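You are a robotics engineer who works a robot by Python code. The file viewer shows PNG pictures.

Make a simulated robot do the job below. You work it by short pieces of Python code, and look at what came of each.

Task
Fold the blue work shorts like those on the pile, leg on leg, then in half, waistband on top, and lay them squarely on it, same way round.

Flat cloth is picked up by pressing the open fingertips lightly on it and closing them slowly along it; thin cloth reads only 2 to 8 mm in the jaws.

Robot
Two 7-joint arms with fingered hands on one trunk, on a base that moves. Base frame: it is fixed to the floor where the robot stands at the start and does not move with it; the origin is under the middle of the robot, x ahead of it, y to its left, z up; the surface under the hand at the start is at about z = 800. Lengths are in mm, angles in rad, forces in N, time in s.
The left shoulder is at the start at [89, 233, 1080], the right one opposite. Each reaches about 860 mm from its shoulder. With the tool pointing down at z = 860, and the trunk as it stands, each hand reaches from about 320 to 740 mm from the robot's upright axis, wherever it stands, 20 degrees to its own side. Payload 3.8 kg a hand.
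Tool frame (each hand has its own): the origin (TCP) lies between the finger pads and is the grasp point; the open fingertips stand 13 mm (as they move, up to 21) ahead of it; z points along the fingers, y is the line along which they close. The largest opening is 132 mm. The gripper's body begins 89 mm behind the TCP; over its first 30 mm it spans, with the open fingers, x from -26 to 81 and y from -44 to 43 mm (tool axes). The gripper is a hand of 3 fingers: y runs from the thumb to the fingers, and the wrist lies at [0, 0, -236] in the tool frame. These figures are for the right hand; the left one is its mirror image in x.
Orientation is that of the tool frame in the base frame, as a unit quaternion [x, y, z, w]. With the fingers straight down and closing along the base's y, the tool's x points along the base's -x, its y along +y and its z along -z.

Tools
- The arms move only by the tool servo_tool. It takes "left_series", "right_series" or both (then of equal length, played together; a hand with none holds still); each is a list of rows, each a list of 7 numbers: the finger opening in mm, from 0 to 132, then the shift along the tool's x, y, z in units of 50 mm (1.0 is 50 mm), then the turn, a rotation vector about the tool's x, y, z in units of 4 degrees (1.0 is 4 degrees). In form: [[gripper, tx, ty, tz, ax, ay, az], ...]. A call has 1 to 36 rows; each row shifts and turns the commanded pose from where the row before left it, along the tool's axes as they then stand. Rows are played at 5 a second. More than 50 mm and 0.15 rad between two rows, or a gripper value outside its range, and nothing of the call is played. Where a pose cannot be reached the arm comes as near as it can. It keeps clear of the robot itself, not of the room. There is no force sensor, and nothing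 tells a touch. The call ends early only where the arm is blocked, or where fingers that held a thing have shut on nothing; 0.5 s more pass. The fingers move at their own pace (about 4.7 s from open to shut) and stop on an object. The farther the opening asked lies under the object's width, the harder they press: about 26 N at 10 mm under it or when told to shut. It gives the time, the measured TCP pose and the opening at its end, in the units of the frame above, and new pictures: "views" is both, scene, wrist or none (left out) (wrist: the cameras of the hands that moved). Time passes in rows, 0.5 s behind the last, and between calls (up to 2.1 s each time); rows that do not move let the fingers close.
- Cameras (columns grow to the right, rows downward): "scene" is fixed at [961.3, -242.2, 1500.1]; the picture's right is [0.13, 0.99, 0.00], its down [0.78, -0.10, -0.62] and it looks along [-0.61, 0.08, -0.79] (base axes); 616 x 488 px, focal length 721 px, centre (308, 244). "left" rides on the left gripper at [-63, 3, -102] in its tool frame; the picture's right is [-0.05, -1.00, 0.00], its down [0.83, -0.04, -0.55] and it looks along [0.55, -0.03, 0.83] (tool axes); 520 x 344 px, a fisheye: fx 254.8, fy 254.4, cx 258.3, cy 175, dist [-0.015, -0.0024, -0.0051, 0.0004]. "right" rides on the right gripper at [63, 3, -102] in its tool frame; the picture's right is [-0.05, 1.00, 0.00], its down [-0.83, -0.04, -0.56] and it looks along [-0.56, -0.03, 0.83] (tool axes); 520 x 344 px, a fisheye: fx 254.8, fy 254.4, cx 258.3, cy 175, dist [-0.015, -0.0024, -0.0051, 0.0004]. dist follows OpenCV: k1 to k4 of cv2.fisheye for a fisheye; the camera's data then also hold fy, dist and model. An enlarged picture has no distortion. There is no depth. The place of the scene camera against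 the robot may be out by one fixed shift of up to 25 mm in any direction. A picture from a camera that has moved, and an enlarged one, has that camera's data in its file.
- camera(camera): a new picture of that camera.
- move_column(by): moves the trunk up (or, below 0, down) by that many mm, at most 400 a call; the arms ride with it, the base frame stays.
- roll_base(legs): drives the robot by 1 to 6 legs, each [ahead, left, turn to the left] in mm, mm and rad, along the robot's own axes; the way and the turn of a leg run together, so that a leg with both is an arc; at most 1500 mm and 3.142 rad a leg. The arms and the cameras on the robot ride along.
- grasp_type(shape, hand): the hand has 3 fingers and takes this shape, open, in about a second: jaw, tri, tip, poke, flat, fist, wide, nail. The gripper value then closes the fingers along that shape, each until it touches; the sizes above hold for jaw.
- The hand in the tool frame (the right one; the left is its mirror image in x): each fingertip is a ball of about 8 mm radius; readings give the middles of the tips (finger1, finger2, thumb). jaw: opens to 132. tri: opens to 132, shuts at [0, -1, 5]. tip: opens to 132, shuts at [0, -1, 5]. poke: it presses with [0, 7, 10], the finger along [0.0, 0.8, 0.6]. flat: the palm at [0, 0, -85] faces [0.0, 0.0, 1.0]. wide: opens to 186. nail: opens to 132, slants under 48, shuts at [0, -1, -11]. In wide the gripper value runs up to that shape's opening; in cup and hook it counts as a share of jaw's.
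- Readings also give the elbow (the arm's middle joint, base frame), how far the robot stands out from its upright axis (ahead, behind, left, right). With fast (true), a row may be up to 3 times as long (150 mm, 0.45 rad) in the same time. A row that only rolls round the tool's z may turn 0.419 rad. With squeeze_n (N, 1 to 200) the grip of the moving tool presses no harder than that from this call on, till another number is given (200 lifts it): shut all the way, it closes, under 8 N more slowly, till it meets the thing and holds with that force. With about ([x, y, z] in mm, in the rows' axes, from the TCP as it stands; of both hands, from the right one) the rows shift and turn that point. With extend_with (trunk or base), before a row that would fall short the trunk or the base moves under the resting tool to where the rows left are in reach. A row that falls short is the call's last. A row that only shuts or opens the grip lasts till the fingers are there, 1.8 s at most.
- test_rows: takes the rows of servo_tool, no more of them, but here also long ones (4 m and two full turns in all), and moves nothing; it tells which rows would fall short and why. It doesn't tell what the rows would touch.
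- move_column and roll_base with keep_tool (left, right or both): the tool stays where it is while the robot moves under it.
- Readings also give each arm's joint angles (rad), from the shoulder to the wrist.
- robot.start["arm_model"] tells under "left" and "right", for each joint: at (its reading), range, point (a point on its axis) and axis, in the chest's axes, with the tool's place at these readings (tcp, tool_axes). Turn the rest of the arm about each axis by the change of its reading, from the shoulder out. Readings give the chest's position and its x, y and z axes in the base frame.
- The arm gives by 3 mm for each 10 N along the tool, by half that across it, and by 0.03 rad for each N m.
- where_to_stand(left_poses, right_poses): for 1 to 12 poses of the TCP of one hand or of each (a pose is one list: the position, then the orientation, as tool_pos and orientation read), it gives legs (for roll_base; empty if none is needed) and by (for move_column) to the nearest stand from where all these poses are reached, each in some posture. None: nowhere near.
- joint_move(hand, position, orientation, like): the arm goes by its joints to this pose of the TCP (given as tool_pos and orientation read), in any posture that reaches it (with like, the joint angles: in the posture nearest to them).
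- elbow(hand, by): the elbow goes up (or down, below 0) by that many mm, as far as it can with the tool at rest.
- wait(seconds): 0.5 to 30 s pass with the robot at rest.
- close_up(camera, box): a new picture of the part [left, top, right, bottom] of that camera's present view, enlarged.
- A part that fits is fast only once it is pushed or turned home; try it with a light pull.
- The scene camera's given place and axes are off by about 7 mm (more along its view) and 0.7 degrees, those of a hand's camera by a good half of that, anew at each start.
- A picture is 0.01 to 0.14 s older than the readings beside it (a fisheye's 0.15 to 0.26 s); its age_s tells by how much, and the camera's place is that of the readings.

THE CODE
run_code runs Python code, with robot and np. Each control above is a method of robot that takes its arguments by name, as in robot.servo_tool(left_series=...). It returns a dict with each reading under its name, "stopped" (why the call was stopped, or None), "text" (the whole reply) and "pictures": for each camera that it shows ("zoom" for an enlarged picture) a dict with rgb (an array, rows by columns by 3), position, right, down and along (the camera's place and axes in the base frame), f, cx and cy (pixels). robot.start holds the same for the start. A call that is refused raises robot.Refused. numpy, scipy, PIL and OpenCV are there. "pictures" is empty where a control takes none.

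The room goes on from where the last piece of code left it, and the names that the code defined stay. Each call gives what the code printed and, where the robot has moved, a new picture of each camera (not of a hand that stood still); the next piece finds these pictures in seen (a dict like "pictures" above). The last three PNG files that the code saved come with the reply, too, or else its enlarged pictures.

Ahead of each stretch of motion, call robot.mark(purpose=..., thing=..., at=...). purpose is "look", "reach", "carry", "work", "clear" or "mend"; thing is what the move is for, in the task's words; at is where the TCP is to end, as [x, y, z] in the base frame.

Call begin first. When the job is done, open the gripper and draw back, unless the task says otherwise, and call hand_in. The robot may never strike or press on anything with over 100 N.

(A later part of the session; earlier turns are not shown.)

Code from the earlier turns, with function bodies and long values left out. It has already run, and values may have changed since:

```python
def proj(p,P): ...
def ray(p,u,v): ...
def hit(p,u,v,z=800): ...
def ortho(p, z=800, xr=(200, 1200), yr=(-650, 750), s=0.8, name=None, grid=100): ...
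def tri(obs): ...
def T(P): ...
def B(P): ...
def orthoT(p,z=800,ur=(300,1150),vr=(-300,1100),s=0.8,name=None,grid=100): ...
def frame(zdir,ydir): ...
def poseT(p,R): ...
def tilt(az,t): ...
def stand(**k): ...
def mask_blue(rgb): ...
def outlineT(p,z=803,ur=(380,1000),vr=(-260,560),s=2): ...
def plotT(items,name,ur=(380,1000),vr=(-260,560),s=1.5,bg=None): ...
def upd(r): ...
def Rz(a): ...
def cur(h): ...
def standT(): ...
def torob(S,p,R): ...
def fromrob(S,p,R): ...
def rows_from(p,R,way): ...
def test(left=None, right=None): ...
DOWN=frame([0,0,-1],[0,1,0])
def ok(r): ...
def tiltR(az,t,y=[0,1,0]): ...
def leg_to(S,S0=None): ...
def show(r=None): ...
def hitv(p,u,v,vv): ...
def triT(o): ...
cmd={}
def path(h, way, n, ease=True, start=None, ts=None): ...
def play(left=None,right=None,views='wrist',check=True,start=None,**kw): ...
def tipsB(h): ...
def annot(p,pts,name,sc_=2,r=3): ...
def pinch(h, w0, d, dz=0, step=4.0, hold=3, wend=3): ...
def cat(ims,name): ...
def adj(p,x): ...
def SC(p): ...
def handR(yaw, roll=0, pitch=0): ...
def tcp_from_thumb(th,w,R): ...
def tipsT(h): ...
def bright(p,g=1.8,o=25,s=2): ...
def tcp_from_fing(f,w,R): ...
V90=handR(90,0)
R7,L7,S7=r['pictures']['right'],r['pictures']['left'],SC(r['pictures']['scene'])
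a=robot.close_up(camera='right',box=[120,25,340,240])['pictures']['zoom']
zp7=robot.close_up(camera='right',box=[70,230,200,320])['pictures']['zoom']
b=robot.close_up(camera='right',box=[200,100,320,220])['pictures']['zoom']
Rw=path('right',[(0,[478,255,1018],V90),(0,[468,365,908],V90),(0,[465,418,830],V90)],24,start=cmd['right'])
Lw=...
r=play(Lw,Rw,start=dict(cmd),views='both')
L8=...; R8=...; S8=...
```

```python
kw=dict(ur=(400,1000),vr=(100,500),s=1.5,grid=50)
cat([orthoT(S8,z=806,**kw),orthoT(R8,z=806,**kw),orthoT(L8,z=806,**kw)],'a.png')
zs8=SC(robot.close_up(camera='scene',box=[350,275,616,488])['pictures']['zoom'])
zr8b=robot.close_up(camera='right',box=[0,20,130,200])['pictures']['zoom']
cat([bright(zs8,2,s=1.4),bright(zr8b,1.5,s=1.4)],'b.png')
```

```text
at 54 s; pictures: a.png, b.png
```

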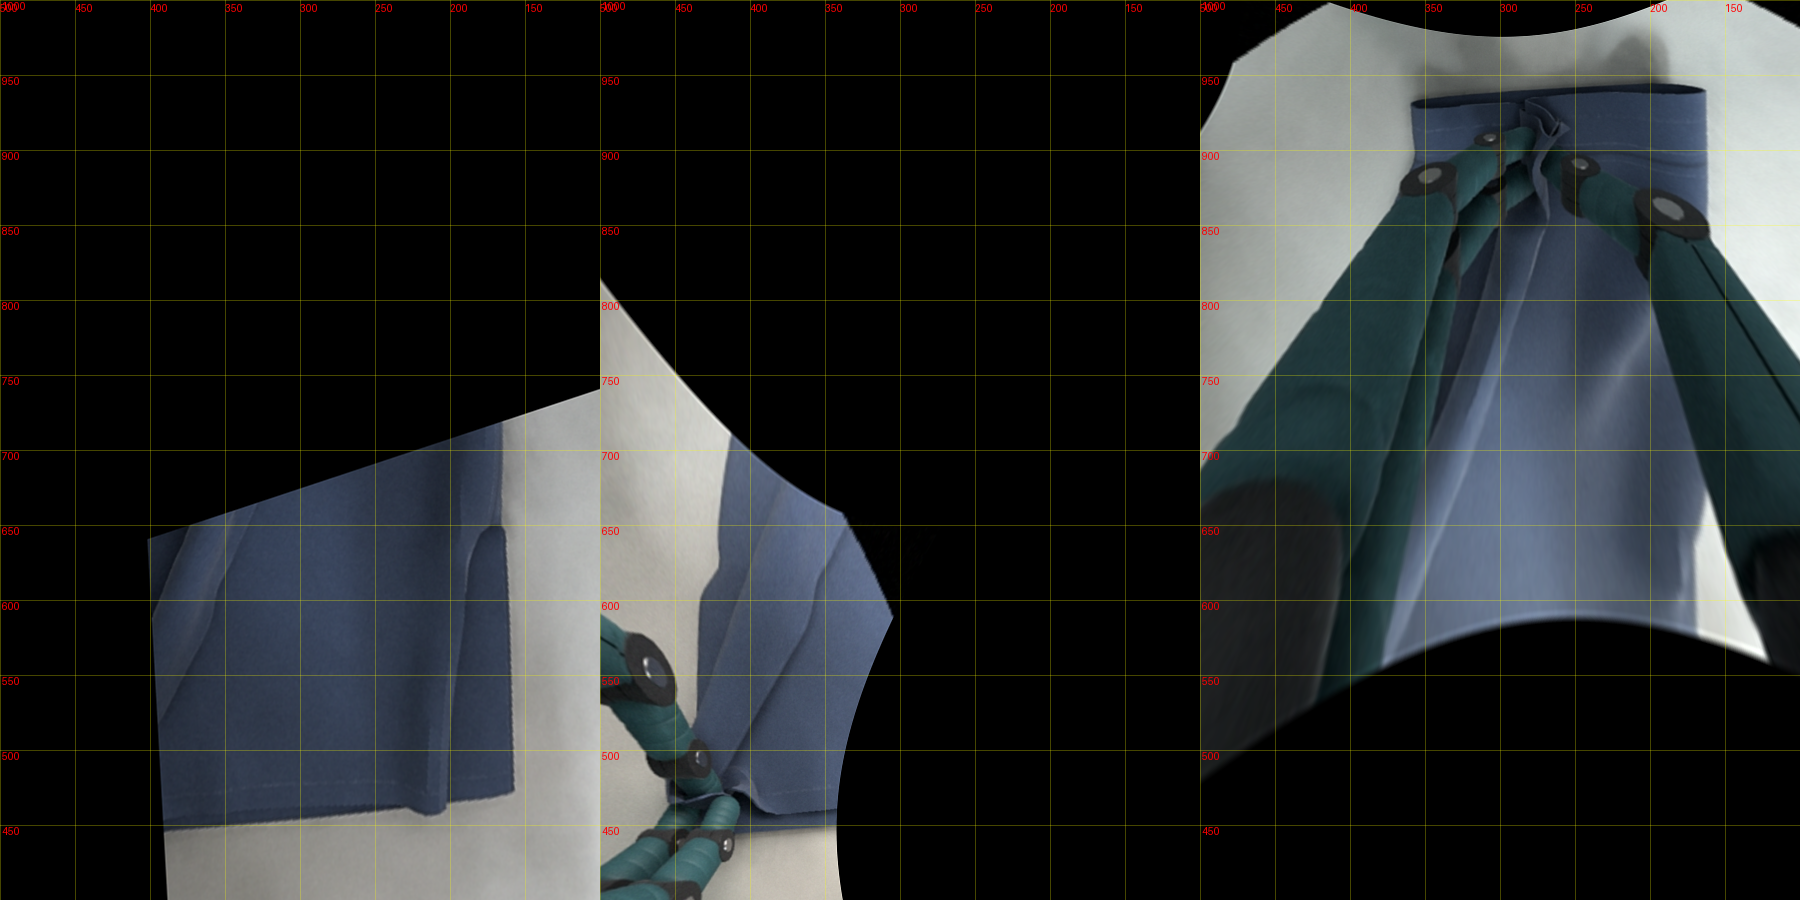

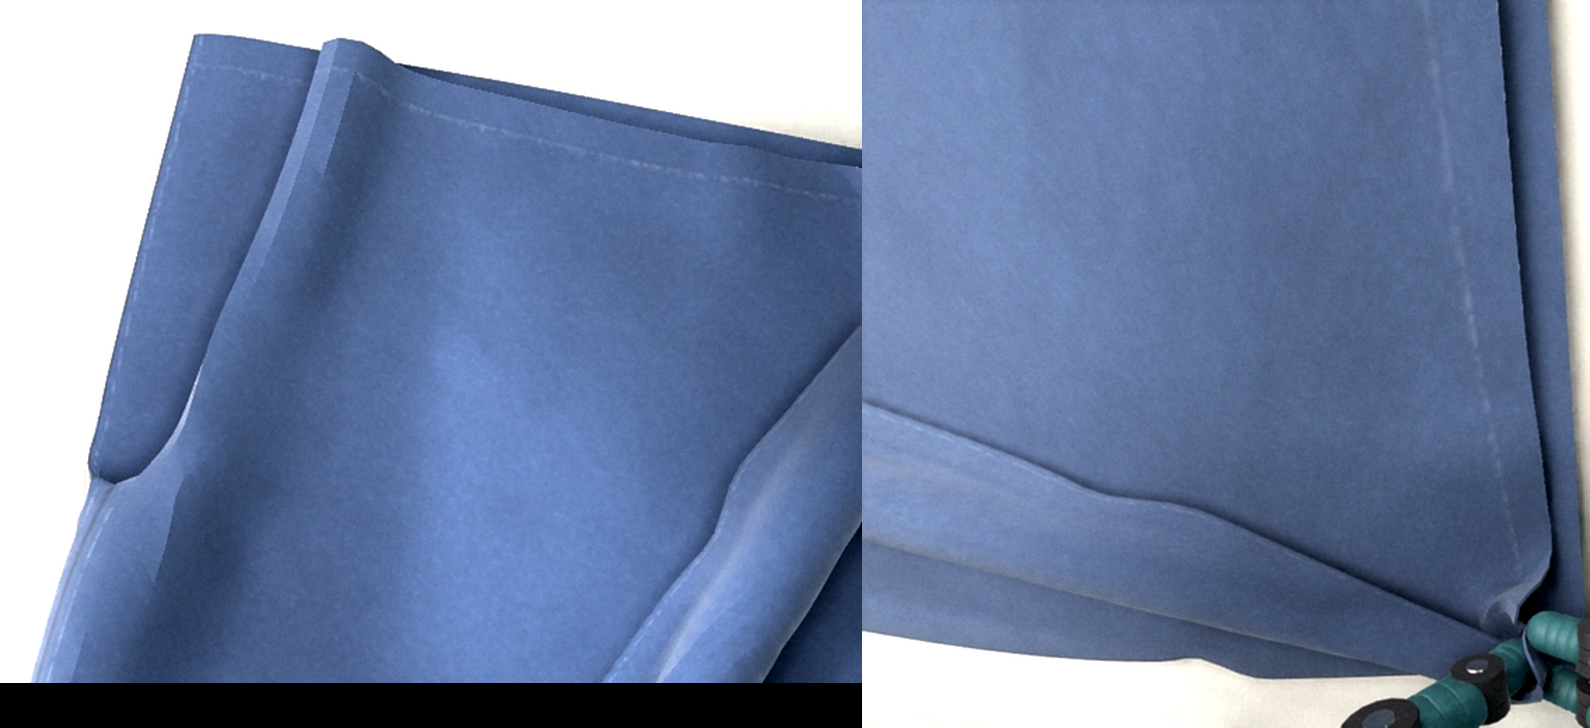

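```python
robot.mark(purpose='clear',thing='blue work shorts, waistband corner',at=B([903,320,840]).tolist())
p,R=cmd['left']
Lw=[(w,p+[0,w/2+i*0.5,1+i*1.0],R) for i,w in enumerate([6,11,17,22,28,33,39,44,50])]
r=play(Lw,None,start=dict(cmd),views='both')
zl9=robot.close_up(camera='left',box=[110,30,430,300])['pictures']['zoom']
zr9=robot.close_up(camera='right',box=[0,60,200,200])['pictures']['zoom']
cat([bright(zl9,1.5,s=1.5),bright(zr9,1.5,s=1.5)],'a.png'); print(tipsT('left'))
```

```text
left err [-2.   1.3  1.1]
t 55.8 stand [182.  338.5 -26. ] chest [334.1, 193.8, 1067.9] [0.5569, -0.6917, -0.4599]
left [901.  311.3 836.1] z [0.0, 0.0, -1.0] y [-0.0, 1.0, 0.0] w 49.3 q [1.9, 1.02, -1.37, 1.02, -1.48, 1.51, -0.68] elb [ 688.7  521.4 1087.2] tips [[-11.8, 33.0, 4.9], [12.0, 33.3, 5.0], [0.4, -33.9, 2.9]]
right [462.5 418.5 830.7] z [-0.01, -0.0, -1.0] y [-1.0, 0.0, 0.01] w 0.0 q [2.55, 0.03, -1.6, 1.72, -1.23, 1.11, 1.66] elb [ 459.1  146.6 1190. ] tips [[12.1, 5.2, 4.1], [-12.6, 5.3, 4.9], [0.2, -7.0, 3.6]]
[[912.7 344.4 831.3]
 [888.9 344.6 831.2]
 [900.8 277.4 833.1]]
at 56 s; pictures: scene, left, a.png
```

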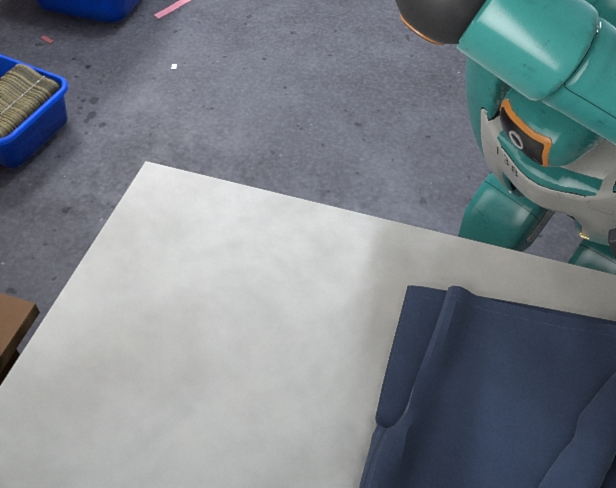

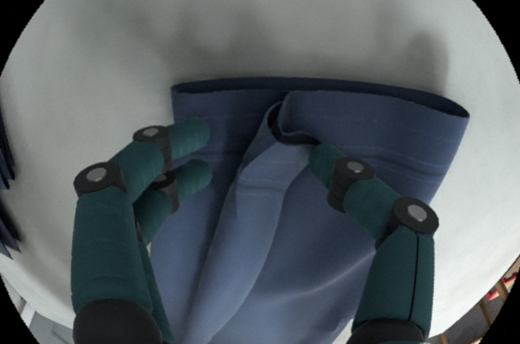

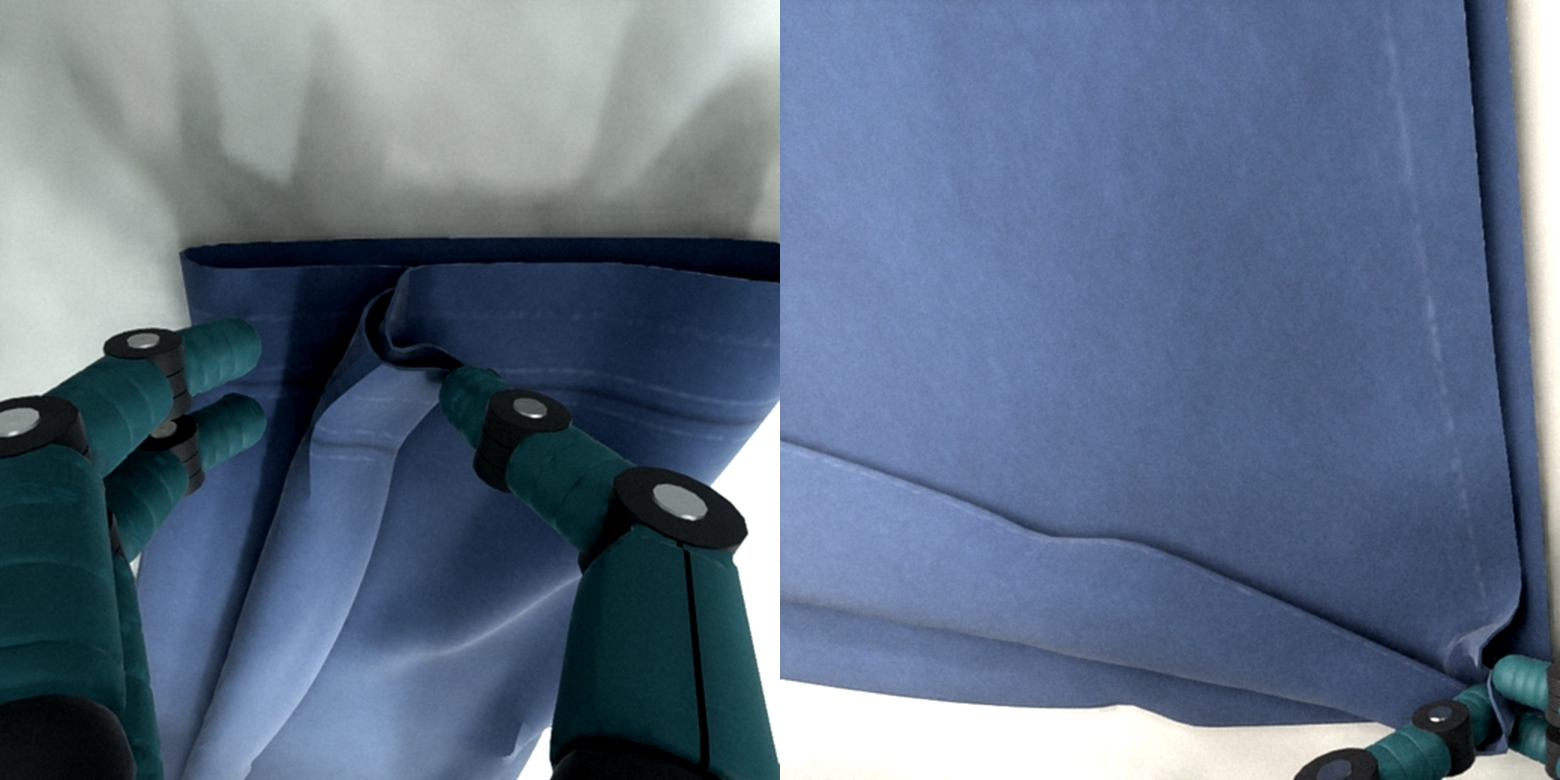

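```python
L9=r['pictures']['left']
for z in (815,825,835,845):
    print(z,'corner',T(hit(zl9,303,241,z)),'band low edge',T(hit(zl9,263,302,z)),'curl top',T(hit(zl9,252,243,z)),'curl low',T(hit(zl9,208,298,z)),'edge',T(hit(zl9,245,400,z)))
print('base',T(hit(zl9,270,178,808)),T(hit(zl9,243,205,815)),'lower corner',T(hit(zl9,121,168,803)))
e=robot.close_up(camera='left',box=[215,80,355,220])['pictures']['zoom']
cat([bright(e,2,s=1.6),orthoT(L9,z=815,ur=(700,980),vr=(200,420),s=3,grid=20)],'a.png')
```

```text
815 corner [905.5 278.9 815. ] band low edge [869.9 293.1 815. ] curl top [903.2 301.9 815. ] curl low [870.8 321.5 815. ] edge [787.3 295.8 815. ]
825 corner [910.2 281.7 825. ] band low edge [877.4 294.8 825. ] curl top [908.  302.9 825. ] curl low [878.3 320.9 825. ] edge [801.5 297.3 825. ]
835 corner [914.9 284.6 835. ] band low edge [885.  296.5 835. ] curl top [912.9 303.8 835. ] curl low [885.8 320.3 835. ] edge [815.8 298.7 835. ]
845 corner [919.5 287.4 845. ] band low edge [892.6 298.2 845. ] curl top [917.8 304.8 845. ] curl low [893.3 319.7 845. ] edge [830.  300.2 845. ]
base [930.6 296.4 808. ] [920.6 307.3 815. ] lower corner [929.9 360.7 803. ]
at 56 s; pictures: a.png
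```

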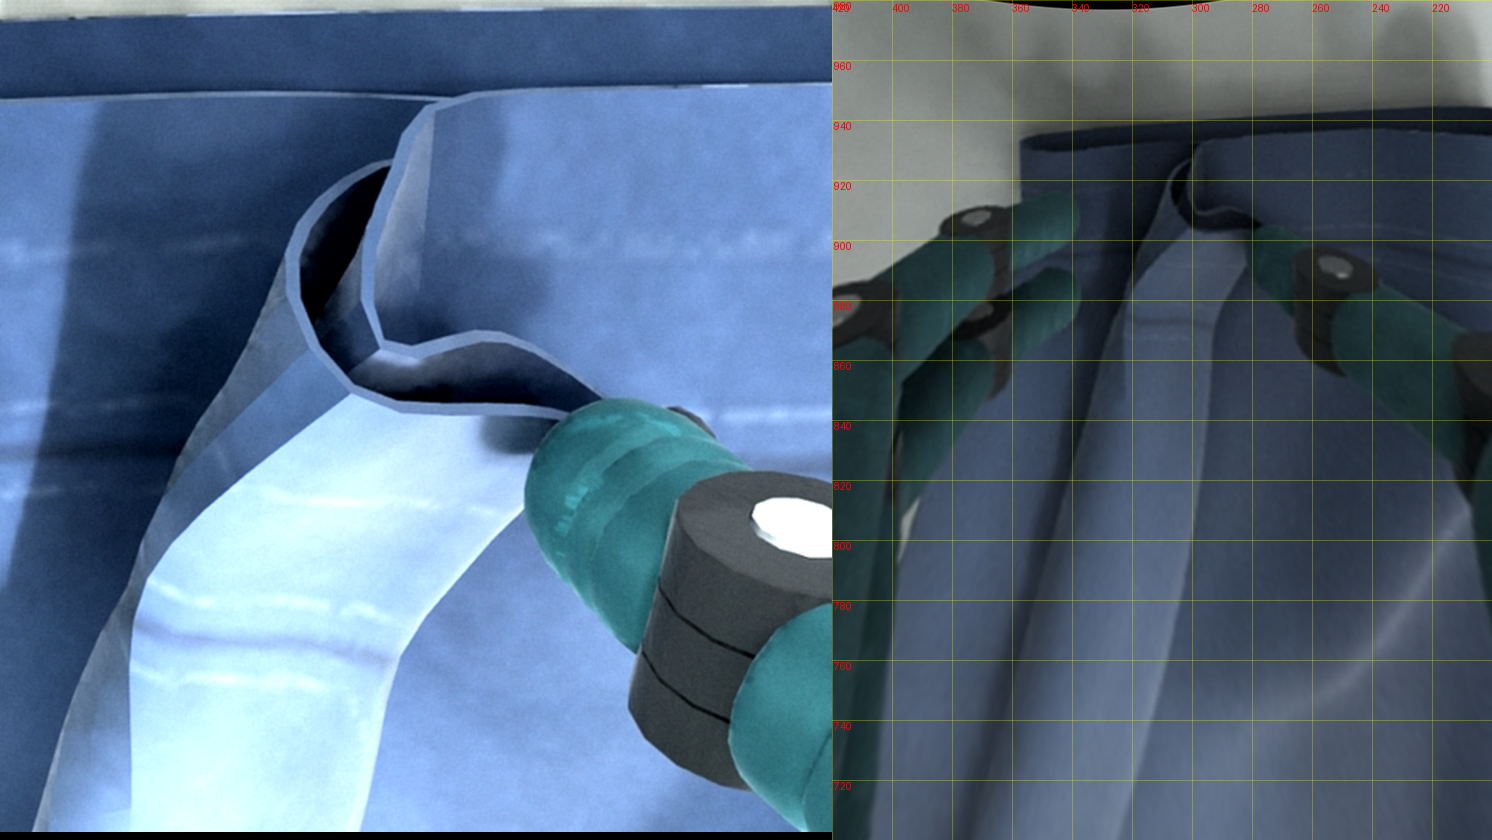

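```python
robot.mark(purpose='mend',thing='blue work shorts, curled-back side seam at the waistband',at=B([895,320,835]).tolist())
Rl=handR(0,8)
th0=np.array([903,277,833.0])
Lw=[]
for th,w,ro in [([902,272,837],54,2),([899,265,838],59,4),([894,260,833],64,6),([889,259,825],66,8),([886,261,819],66,8),([885,263,817],66,8)]:
    R=handR(0,ro); Lw.append((w,tcp_from_thumb(th,w,R),R))
r=play(Lw,None,start=dict(cmd),squeeze_n=8); print(tipsT('left'))
e2=robot.close_up(camera='left',box=[190,70,370,250])['pictures']['zoom']
bright(e2,2,s=1.8).save('a.png')
```

```text
left err [-2.1  1.   0.5]
t 57.3 stand [182.  338.5 -26. ] chest [334.1, 193.7, 1067.9] [0.5569, -0.6917, -0.4599]
left [882.9 305.  827.4] z [0.0, 0.14, -0.99] y [-0.01, 0.99, 0.14] w 65.6 q [1.93, 0.95, -1.42, 1.03, -1.53, 1.59, -0.6] elb [ 688.8  498.  1087. ] tips [[-12.0, 41.0, 4.8], [11.8, 41.5, 4.8], [0.1, -42.2, 3.7]]
right [462.4 418.5 830.6] z [-0.01, -0.0, -1.0] y [-1.0, 0.0, 0.01] w 0.0 q [2.55, 0.03, -1.6, 1.72, -1.23, 1.11, 1.66] elb [ 459.1  146.6 1190. ] tips [[12.1, 5.2, 4.1], [-12.6, 5.3, 4.9], [0.2, -7.0, 3.6]]
[[894.7 346.4 828.4]
 [870.9 346.7 828.4]
 [883.  263.7 817.9]]
at 58 s; pictures: scene, left, a.png
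```

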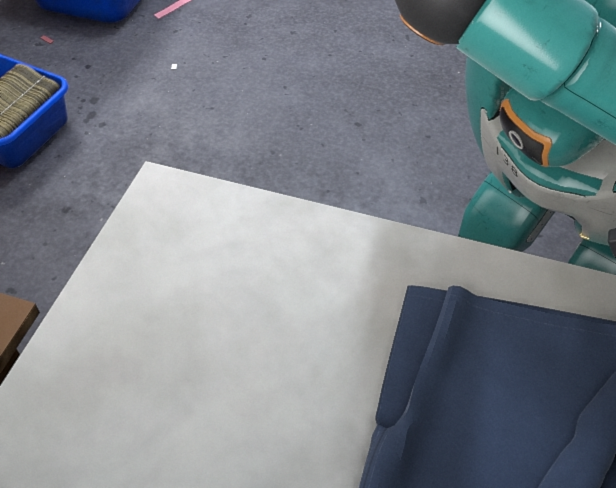

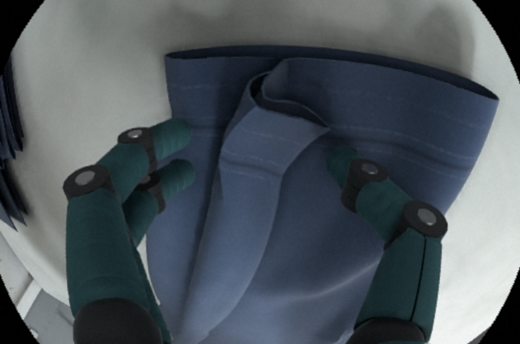

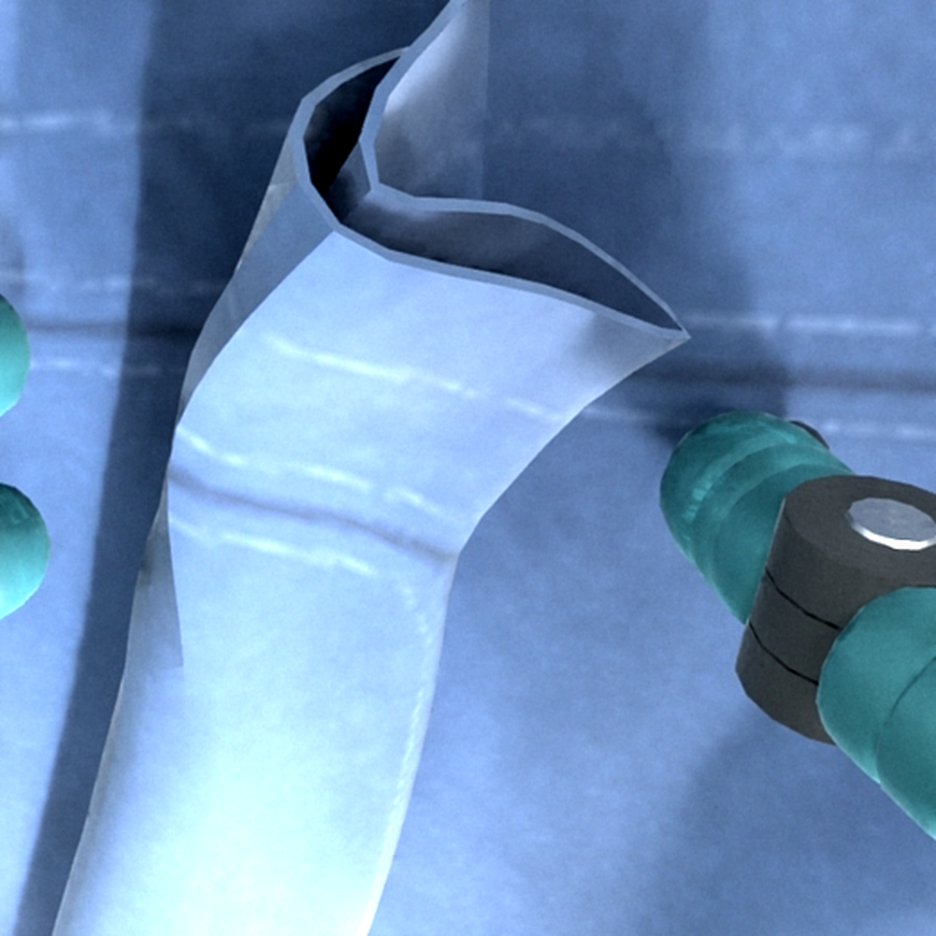

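```python
k=1.8
print('band low edge',triT([(e,398/1.6,660/1.6),(e2,457/k,562/k)]))
print('curl low',triT([(e,132/1.6,622/1.6),(e2,170/k,470/k)]))
print('curl top',triT([(e,350/1.6,393/1.6),(e2,332/k,230/k)]))
for z in (820,830,840): print(z,'corner',T(hit(e2,690/k,337/k,z)))
```

```text
band low edge (array([867.9, 291.7, 811.6]), array([0.3, 0.3]))
curl low (array([888.9, 320.7, 834.7]), array([0.4, 0.4]))
curl top (array([918.3, 304.4, 846.1]), array([0.4, 0.4]))
820 corner [902.4 272.6 820. ]
830 corner [906.3 274.5 830. ]
840 corner [910.3 276.4 840. ]
at 58 s; pictures: none, as the robot has not moved
```

```python
Lw=[]
for th,w in [([893,258,816],66),([899,257,814],66),([901,263,813.5],64),([901,270,813.5],61),([901,277,814],57),([901,284,817],52),([901,290,822],47),([902,296,828],43),([903,302,833],39)]:
    Lw.append((w,tcp_from_thumb(th,w,Rl),Rl))
r=play(Lw,None,start=dict(cmd)); print(tipsT('left'))
e3=robot.close_up(camera='left',box=[170,60,370,260])['pictures']['zoom']
bright(e3,2,s=1.8).save('a.png')
```

```text
NOT PLAYED left hand would fall short: row 2 (row 2: the arm would meet the other arm; short by 6.0 mm and 0.0 rad; another posture of the arm reaches the last pose; with extend_with the robot looks for a place from which the rows are in reach)
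left fingertips at the last pose, as now bent (base frame): [[984.0, -50.0, 843.0], [963.0, -40.0, 843.0], [939.0, -120.0, 832.0]]
[[894.7 346.4 828.4]
 [870.9 346.7 828.4]
 [883.  263.7 817.9]]
at 58 s; pictures: scene, a.png
```

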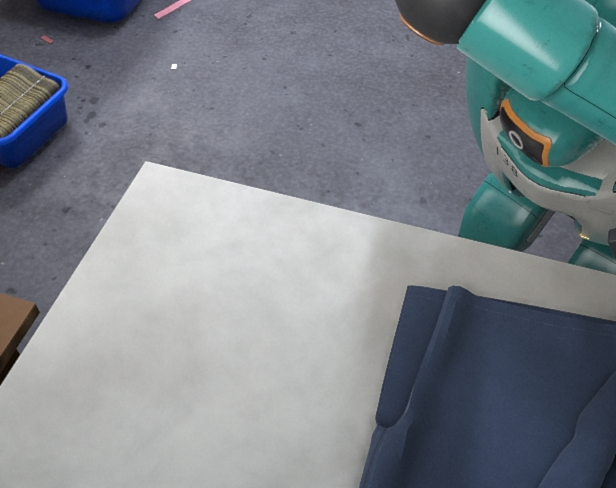

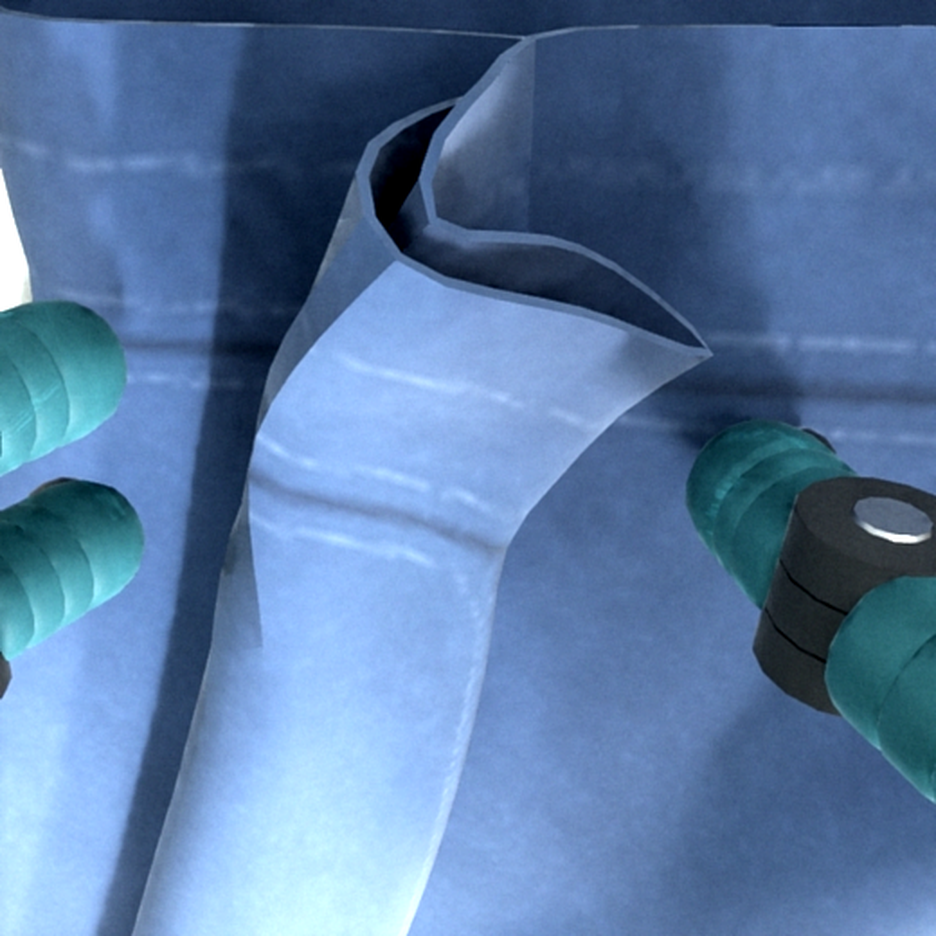

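```python
Lw=[]
for th,w,ro in [([892,259,816],66,5),([898,258,814],66,3),([901,263,813.5],64,3),([901,270,813.5],61,3),([901,277,814],57,3),([901,284,817],52,3),([901,290,822],47,3),([902,296,828],43,3),([903,302,833],39,3)]:
    R=handR(0,ro); Lw.append((w,tcp_from_thumb(th,w,R),R))
r=play(Lw,None,start=dict(cmd)); print(tipsT('left'))
e3=robot.close_up(camera='left',box=[170,60,370,260])['pictures']['zoom']
bright(e3,2,s=1.8).save('a.png')
```

```text
left err [-1.9  1.2  0.6]
t 59.8 stand [182.  338.5 -26. ] chest [334.1, 193.7, 1067.9] [0.5569, -0.6916, -0.4599]
left [901.1 331.4 839.2] z [0.0, 0.05, -1.0] y [-0.0, 1.0, 0.05] w 37.1 q [1.91, 1.04, -1.38, 1.04, -1.5, 1.55, -0.69] elb [ 688.6  529.2 1090.1] tips [[-11.8, 25.9, 4.9], [12.1, 26.8, 5.6], [-0.2, -28.6, 3.8]]
right [462.4 418.5 830.6] z [-0.01, -0.0, -1.0] y [-1.0, 0.0, 0.01] w 0.0 q [2.55, 0.03, -1.6, 1.72, -1.23, 1.11, 1.66] elb [ 459.1  146.6 1190. ] tips [[12.1, 5.2, 4.1], [-12.6, 5.3, 4.9], [0.2, -7.0, 3.6]]
[[912.8 357.6 835.7]
 [888.9 358.4 835. ]
 [901.4 303.1 833.9]]
at 60 s; pictures: scene, left, a.png
```

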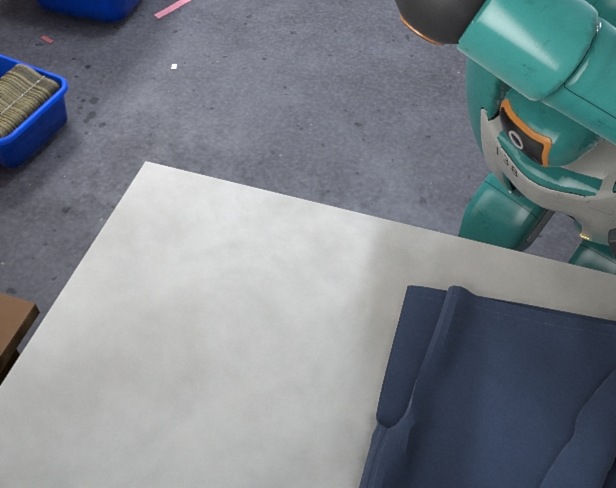

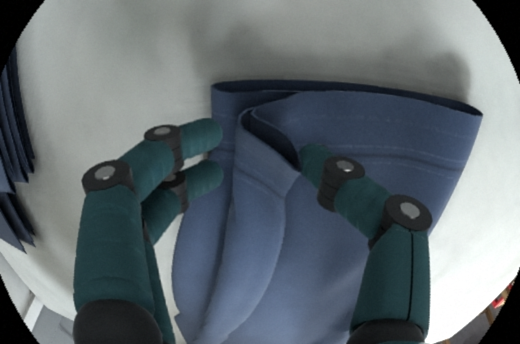

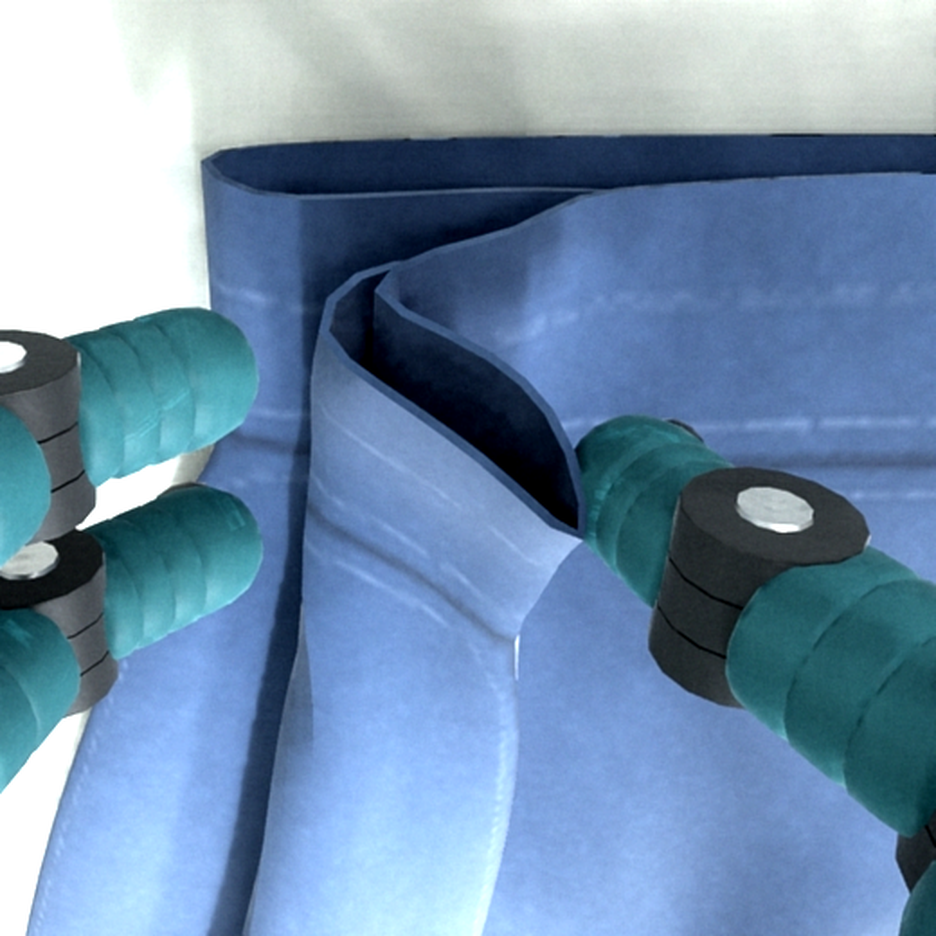

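```python
R=handR(0,1); Lw=[]
for th,w in [([901,307,834],34),([899,312,834.5],29),([898,317,835],24),([897,322,835],19),([897,327,835],14)]:
    Lw.append((w,tcp_from_thumb(th,w,R),R))
pl=tcp_from_thumb([897,334,835],2,R)
Lw+=[(0,(Lw[-1][1]+pl)/2,R)]+[(0,pl,R)]*3
r=play(Lw,None,start=dict(cmd),squeeze_n=8); print(tipsT('left'))
e3=robot.close_up(camera='left',box=[170,60,370,300])['pictures']['zoom']
bright(e3,2,s=1.8).save('a.png')
```

```text
left err [-2.4  0.7  0.8]
t 63.3 stand [182.  338.5 -26. ] chest [334.0, 193.7, 1067.9] [0.5569, -0.6917, -0.4599]
left [894.6 344.6 840.1] z [0.0, 0.03, -1.0] y [-0.0, 1.0, 0.03] w 0.0 q [1.88, 1.12, -1.36, 1.14, -1.48, 1.52, -0.67] elb [ 685.2  552.9 1091.9] tips [[-11.6, 6.0, 5.5], [11.9, 6.3, 6.9], [0.3, -7.4, 6.4]]
right [462.4 418.5 830.7] z [-0.01, -0.0, -1.0] y [-1.0, 0.0, 0.01] w 0.0 q [2.55, 0.03, -1.6, 1.72, -1.23, 1.11, 1.66] elb [ 459.1  146.6 1190. ] tips [[12.1, 5.2, 4.1], [-12.6, 5.3, 4.9], [0.2, -7.0, 3.6]]
[[906.2 350.8 834.8]
 [882.7 351.  833.3]
 [894.3 337.4 833.5]]
at 63 s; pictures: scene, left, a.png
```

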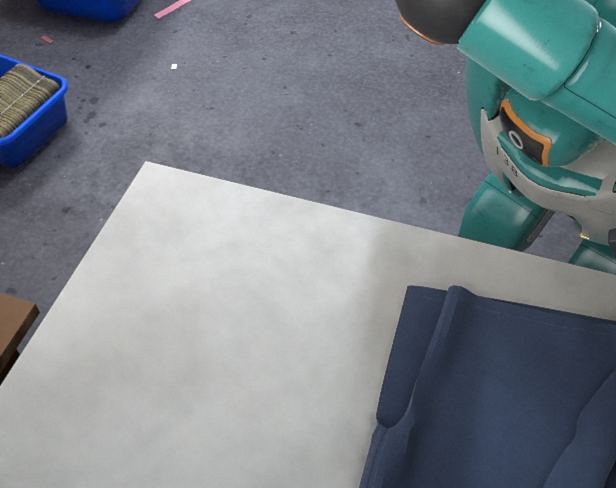

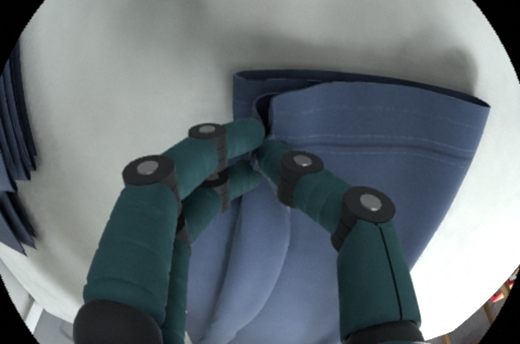

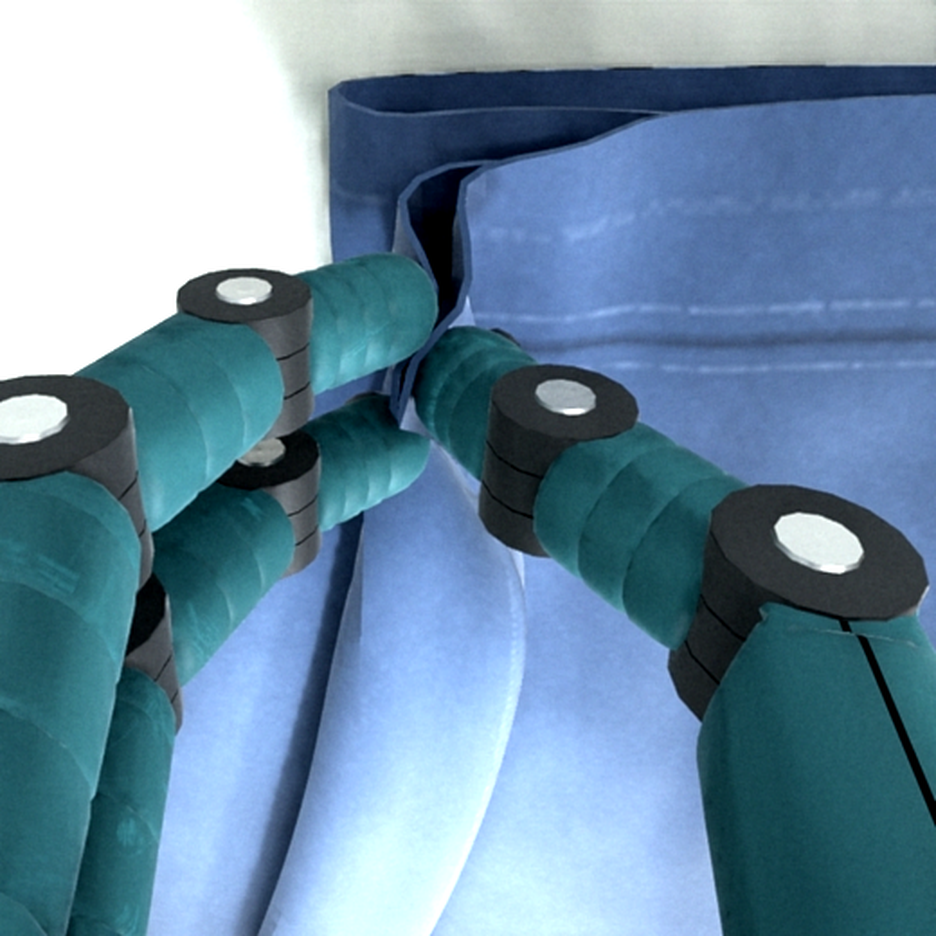

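```python
robot.mark(purpose='work',thing='blue work shorts: draw the side seam straight',at=B([925,352,826]).tolist())
Lw=path('left',[(0,[915,350,838],handR(0,-12)),(0,[927,352,828],handR(0,-25))],9,start=cmd['left'])
r=play(Lw,None,start=dict(cmd),views='both')
if r:
    print(tipsT('left'))
    e3=robot.close_up(camera='left',box=[130,40,400,344])['pictures']['zoom']
    zr9=robot.close_up(camera='right',box=[0,60,200,200])['pictures']['zoom']
    cat([bright(e3,1.8,s=1.5),bright(zr9,1.5,s=1.5)],'a.png')
```

```text
left err [-2.2  1.6  1.1]
t 65.7 stand [182.  338.5 -26. ] chest [333.9, 193.7, 1067.9] [0.557, -0.6916, -0.4598]
left [924.8 353.6 829.1] z [0.0, -0.42, -0.91] y [-0.0, 0.91, -0.42] w 0.0 q [1.65, 1.25, -1.15, 1.08, -1.2, 1.25, -0.97] elb [ 671.6  612.7 1062.1] tips [[-11.6, 6.0, 5.5], [11.9, 6.3, 6.9], [0.3, -7.4, 6.4]]
right [462.8 418.3 830.8] z [-0.01, -0.0, -1.0] y [-1.0, 0.0, 0.01] w 0.0 q [2.55, 0.03, -1.6, 1.72, -1.23, 1.11, 1.66] elb [ 459.1  146.6 1190. ] tips [[12.1, 5.2, 4.1], [-12.6, 5.3, 4.9], [0.2, -7.0, 3.6]]
[[936.4 356.8 821.6]
 [912.9 356.4 820.2]
 [924.6 344.2 826.4]]
at 66 s; pictures: scene, left, a.png
```

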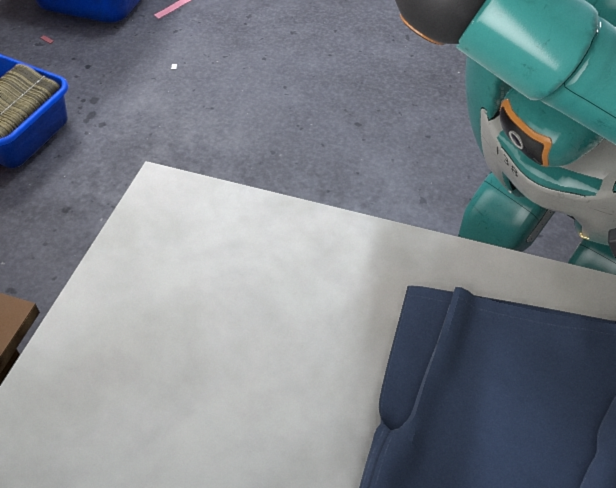

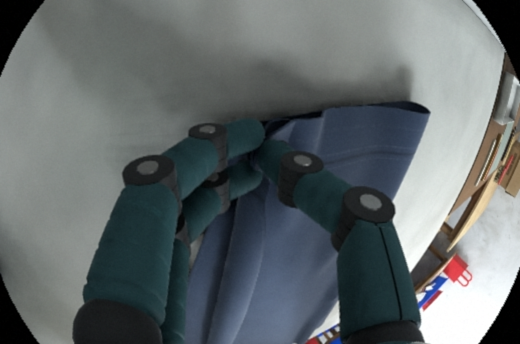

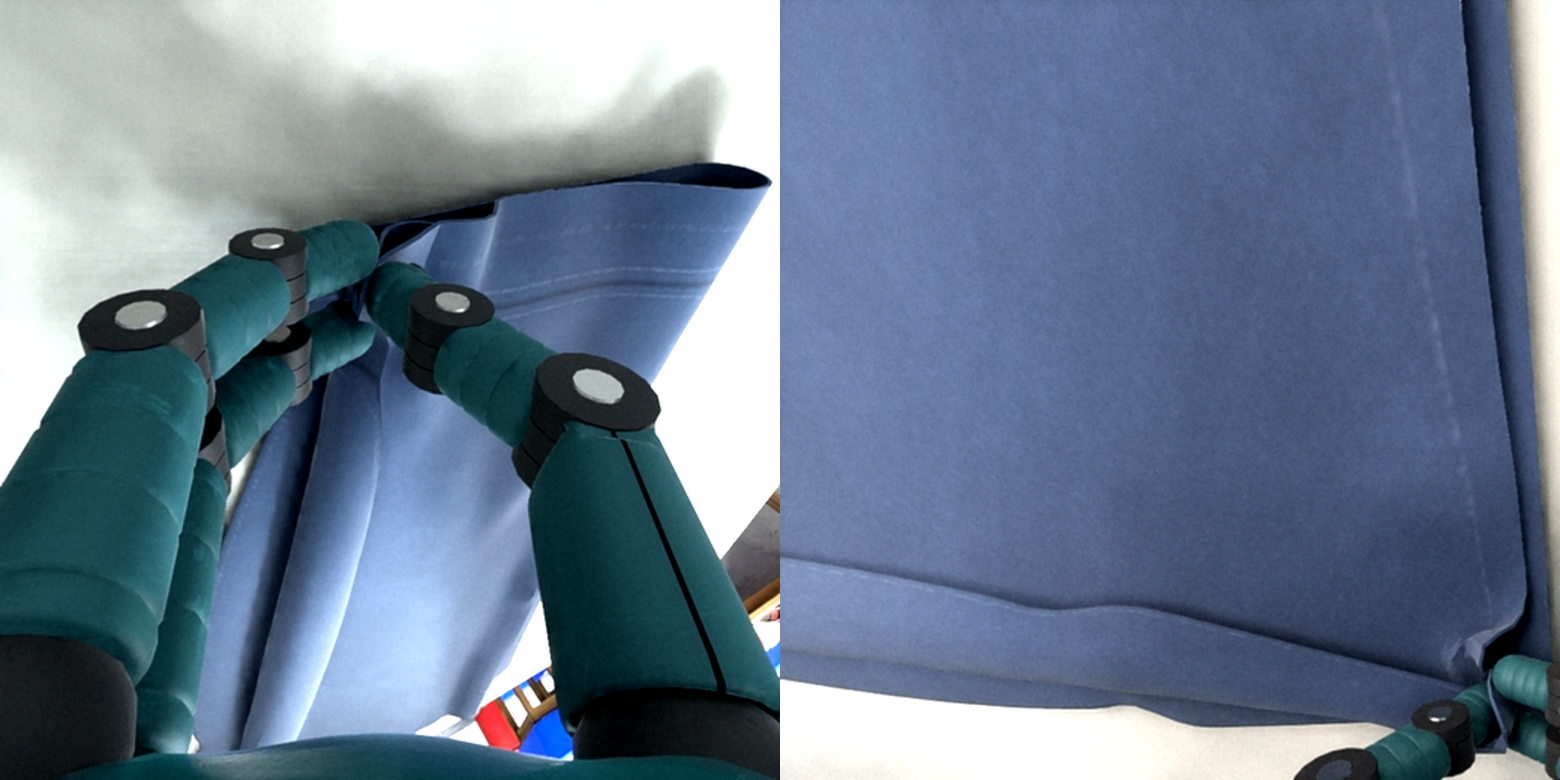

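```python
robot.mark(purpose='clear',thing='blue work shorts, waist and hem corners',at=B([490,228,870]).tolist())
pl,Rl=cmd['left']; pr,Rr=cmd['right']
Lw=[(w,pl+[0,dv,dz],Rl) for w,dv,dz in [(6,2,1),(12,4,2),(17,7,4),(22,10,8),(26,14,16)]]
Rw=[(w,pr+[du,0,dz],Rr) for w,du,dz in [(6,-1,0),(12,-2,1),(17,-2,3),(22,-2,8),(27,-1,18)]]
Lw+=path('left',[(20,[890,385,885],handR(0,-12)),(14,[770,385,885],DOWN)],15,start=Lw[-1][1:])
Rw+=path('right',[(40,[470,385,880],handR(80,0)),(46,[492,228,872],DOWN)],15,start=Rw[-1][1:],ts=[0,.25,1])
r=play(Lw,Rw,start=dict(cmd),views='both')
if r:
    R10,L10,S10=r['pictures']['right'],r['pictures']['left'],SC(r['pictures']['scene'])
    kw=dict(ur=(400,1000),vr=(100,500),s=1.5,grid=50)
    cat([orthoT(S10,z=806,**kw),orthoT(R10,z=806,**kw),orthoT(L10,z=806,**kw)],'a.png')
```

```text
Traceback (most recent call last):
  File "code59", line 8, in <module>
    r=play(Lw,Rw,start=dict(cmd),views='both')
  File "code22", line 22, in play
    a=np.array(rows); assert np.linalg.norm(a[:,1:4],axis=1).max()<=1.0 and np.linalg.norm(a[:,4:],axis=1).max()*np.radians(4)<=0.15,(h,np.linalg.norm(a[:,1:4],axis=1).max()*50,np.linalg.norm(a[:,4:],axis=1).max()*4)
                             ^^^^^^^^^^^^^^^^^^^^^^^^^^^^^^^^^^^^^^^^^^^^^^^^^^^^^^^^^^^^^^^^^^^^^^^^^^^^^^^^^^^^^^^^^^^^^^^^^^^^^^^
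AssertionError: ('right_series', np.float64(17.87515186695873), np.float64(9.234962962962951))
at 66 s; pictures: none, as the robot has not moved
```

```python
pl,Rl=cmd['left']; pr,Rr=cmd['right']
Lw=[(w,pl+[0,dv,dz],Rl) for w,dv,dz in [(6,2,1),(12,4,2),(17,7,4),(22,10,8),(26,14,16)]]
Rw=[(w,pr+[du,0,dz],Rr) for w,du,dz in [(6,-1,0),(12,-2,1),(17,-2,3),(22,-2,8),(27,-1,18)]]
Lw+=path('left',[(20,[890,385,885],handR(0,-12)),(14,[770,385,885],DOWN)],17,start=Lw[-1][1:])
Rw+=path('right',[(40,[470,385,880],handR(76,0)),(46,[492,228,872],DOWN)],17,start=Rw[-1][1:],ts=[0,.25,1])
r=play(Lw,Rw,start=dict(cmd),views='both')
if r:
    R10,L10,S10=r['pictures']['right'],r['pictures']['left'],SC(r['pictures']['scene'])
    kw=dict(ur=(400,1000),vr=(100,500),s=1.5,grid=50)
    cat([orthoT(S10,z=806,**kw),orthoT(R10,z=806,**kw),orthoT(L10,z=806,**kw)],'a.png')
```

```text
left err [-2.4  0.6  0.2]
right err [-2.5  1.1  0.4]
t 70.9 stand [182.  338.5 -26. ] chest [333.9, 193.8, 1068.3] [0.5571, -0.6919, -0.4592]
left [767.6 385.6 885.2] z [0.01, 0.0, -1.0] y [-0.01, 1.0, 0.0] w 15.0 q [1.86, 1.48, -1.26, 1.84, -1.41, 1.54, -0.31] elb [ 646.3  659.3 1126.1] tips [[-11.9, 14.8, 4.8], [12.2, 14.8, 5.0], [0.2, -17.3, 3.7]]
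right [489.5 229.1 872.4] z [-0.01, 0.0, -1.0] y [-0.01, 1.0, 0.0] w 43.9 q [2.7, 0.58, -1.89, 2.09, -1.09, 0.93, 2.87] elb [ 403.    -2.2 1276.9] tips [[12.3, 29.8, 5.2], [-11.9, 29.8, 5.0], [0.0, -32.8, 4.0]]
at 71 s; pictures: scene, right, left, a.png
```

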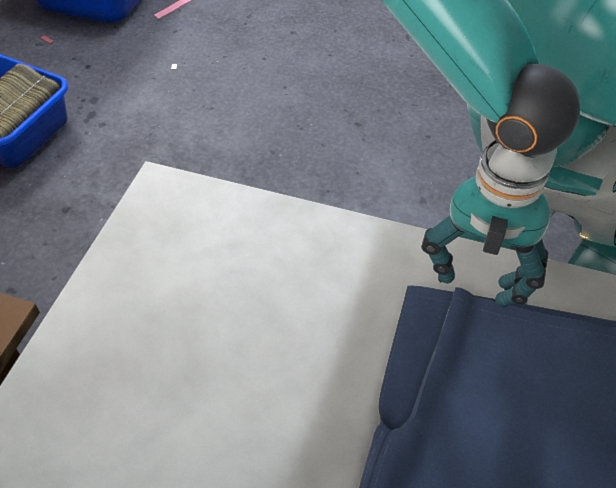

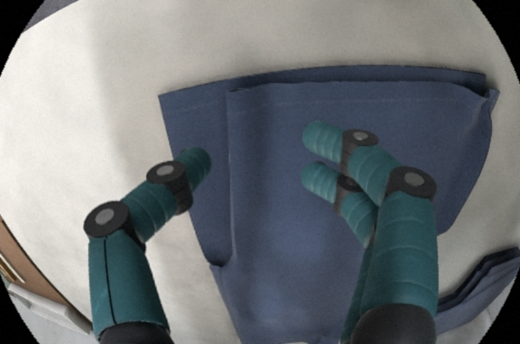

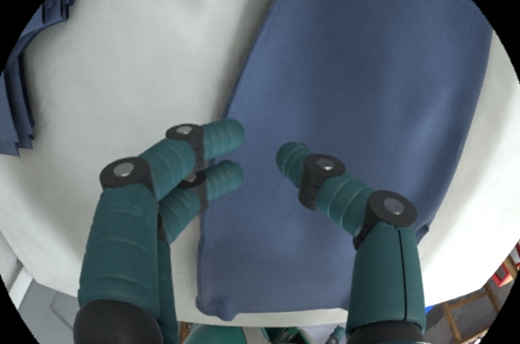

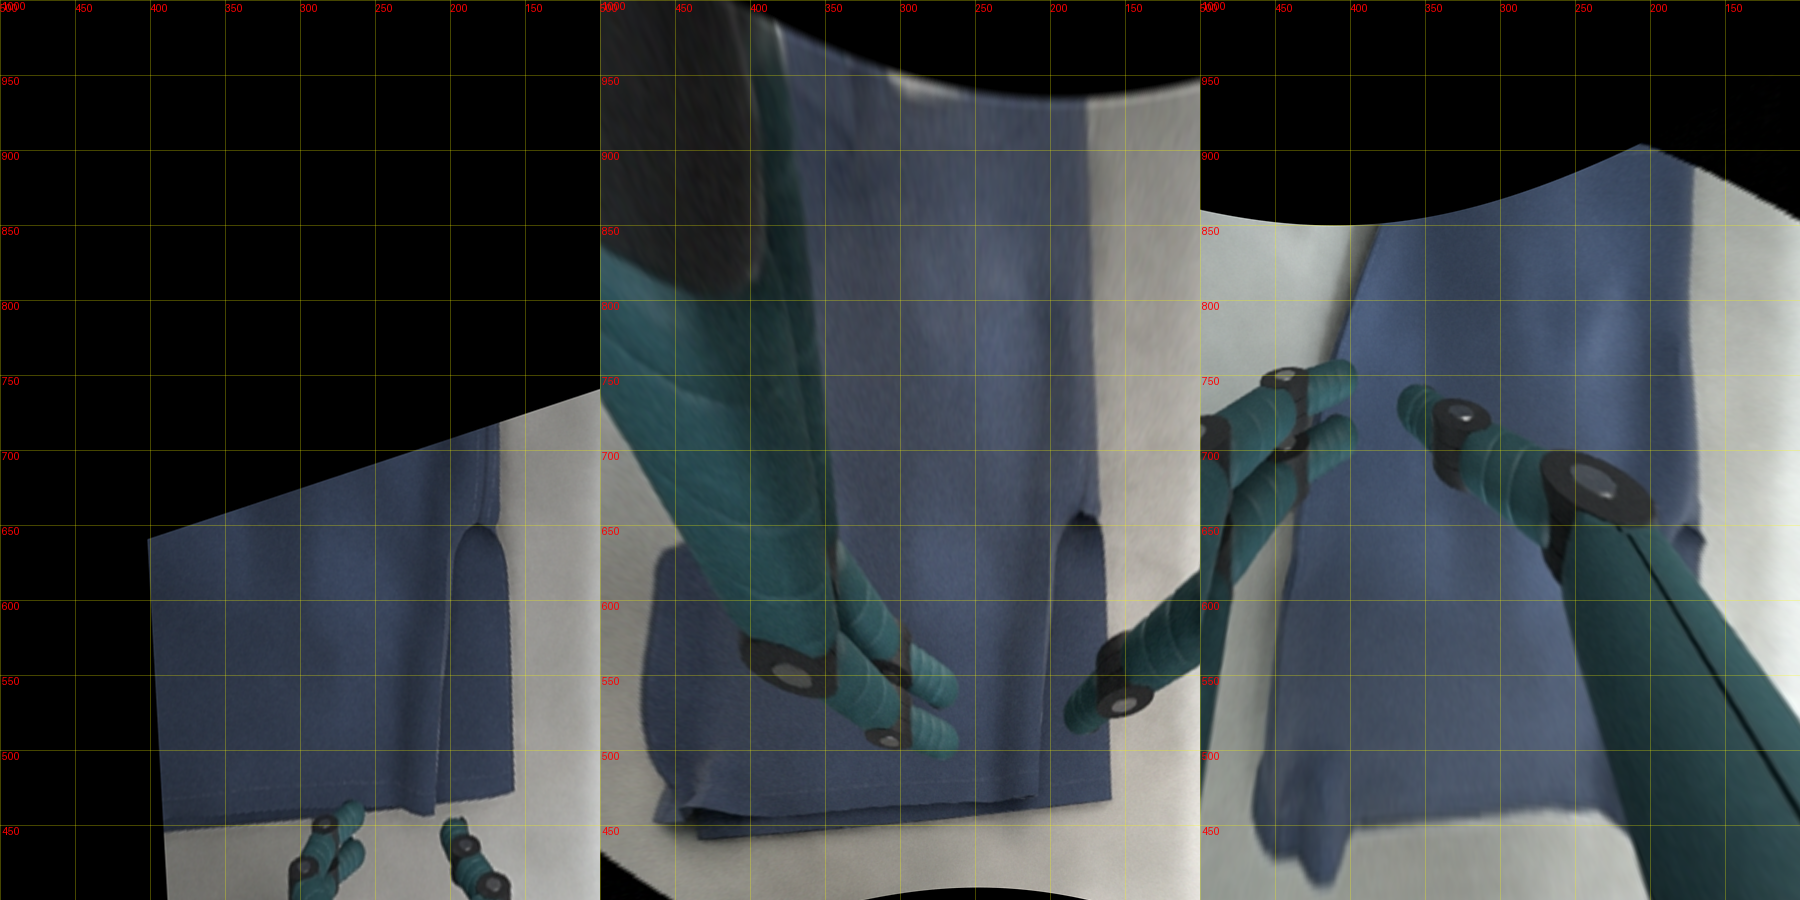

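```python
za=robot.close_up(camera='right',box=[150,50,300,180])['pictures']['zoom']
zb=robot.close_up(camera='right',box=[430,55,510,150])['pictures']['zoom']
zc_=robot.close_up(camera='left',box=[130,0,420,120])['pictures']['zoom']
zd=robot.close_up(camera='left',box=[180,200,290,330])['pictures']['zoom']
zp10=robot.close_up(camera='left',box=[0,0,90,170])['pictures']['zoom']
cat([bright(za,1.6,s=1.5),bright(zb,1.6,s=1.5)],'a.png'); cat([bright(zc_,1.6,s=1.5),bright(zd,1.6,s=1.5)],'b.png')
cat([bright(zp10,1.4,s=1.5),orthoT(zp10,z=838,ur=(680,1100),vr=(500,950),s=1.8,grid=50)],'c.png')
```

```text
at 71 s; pictures: a.png, b.png, c.png
```

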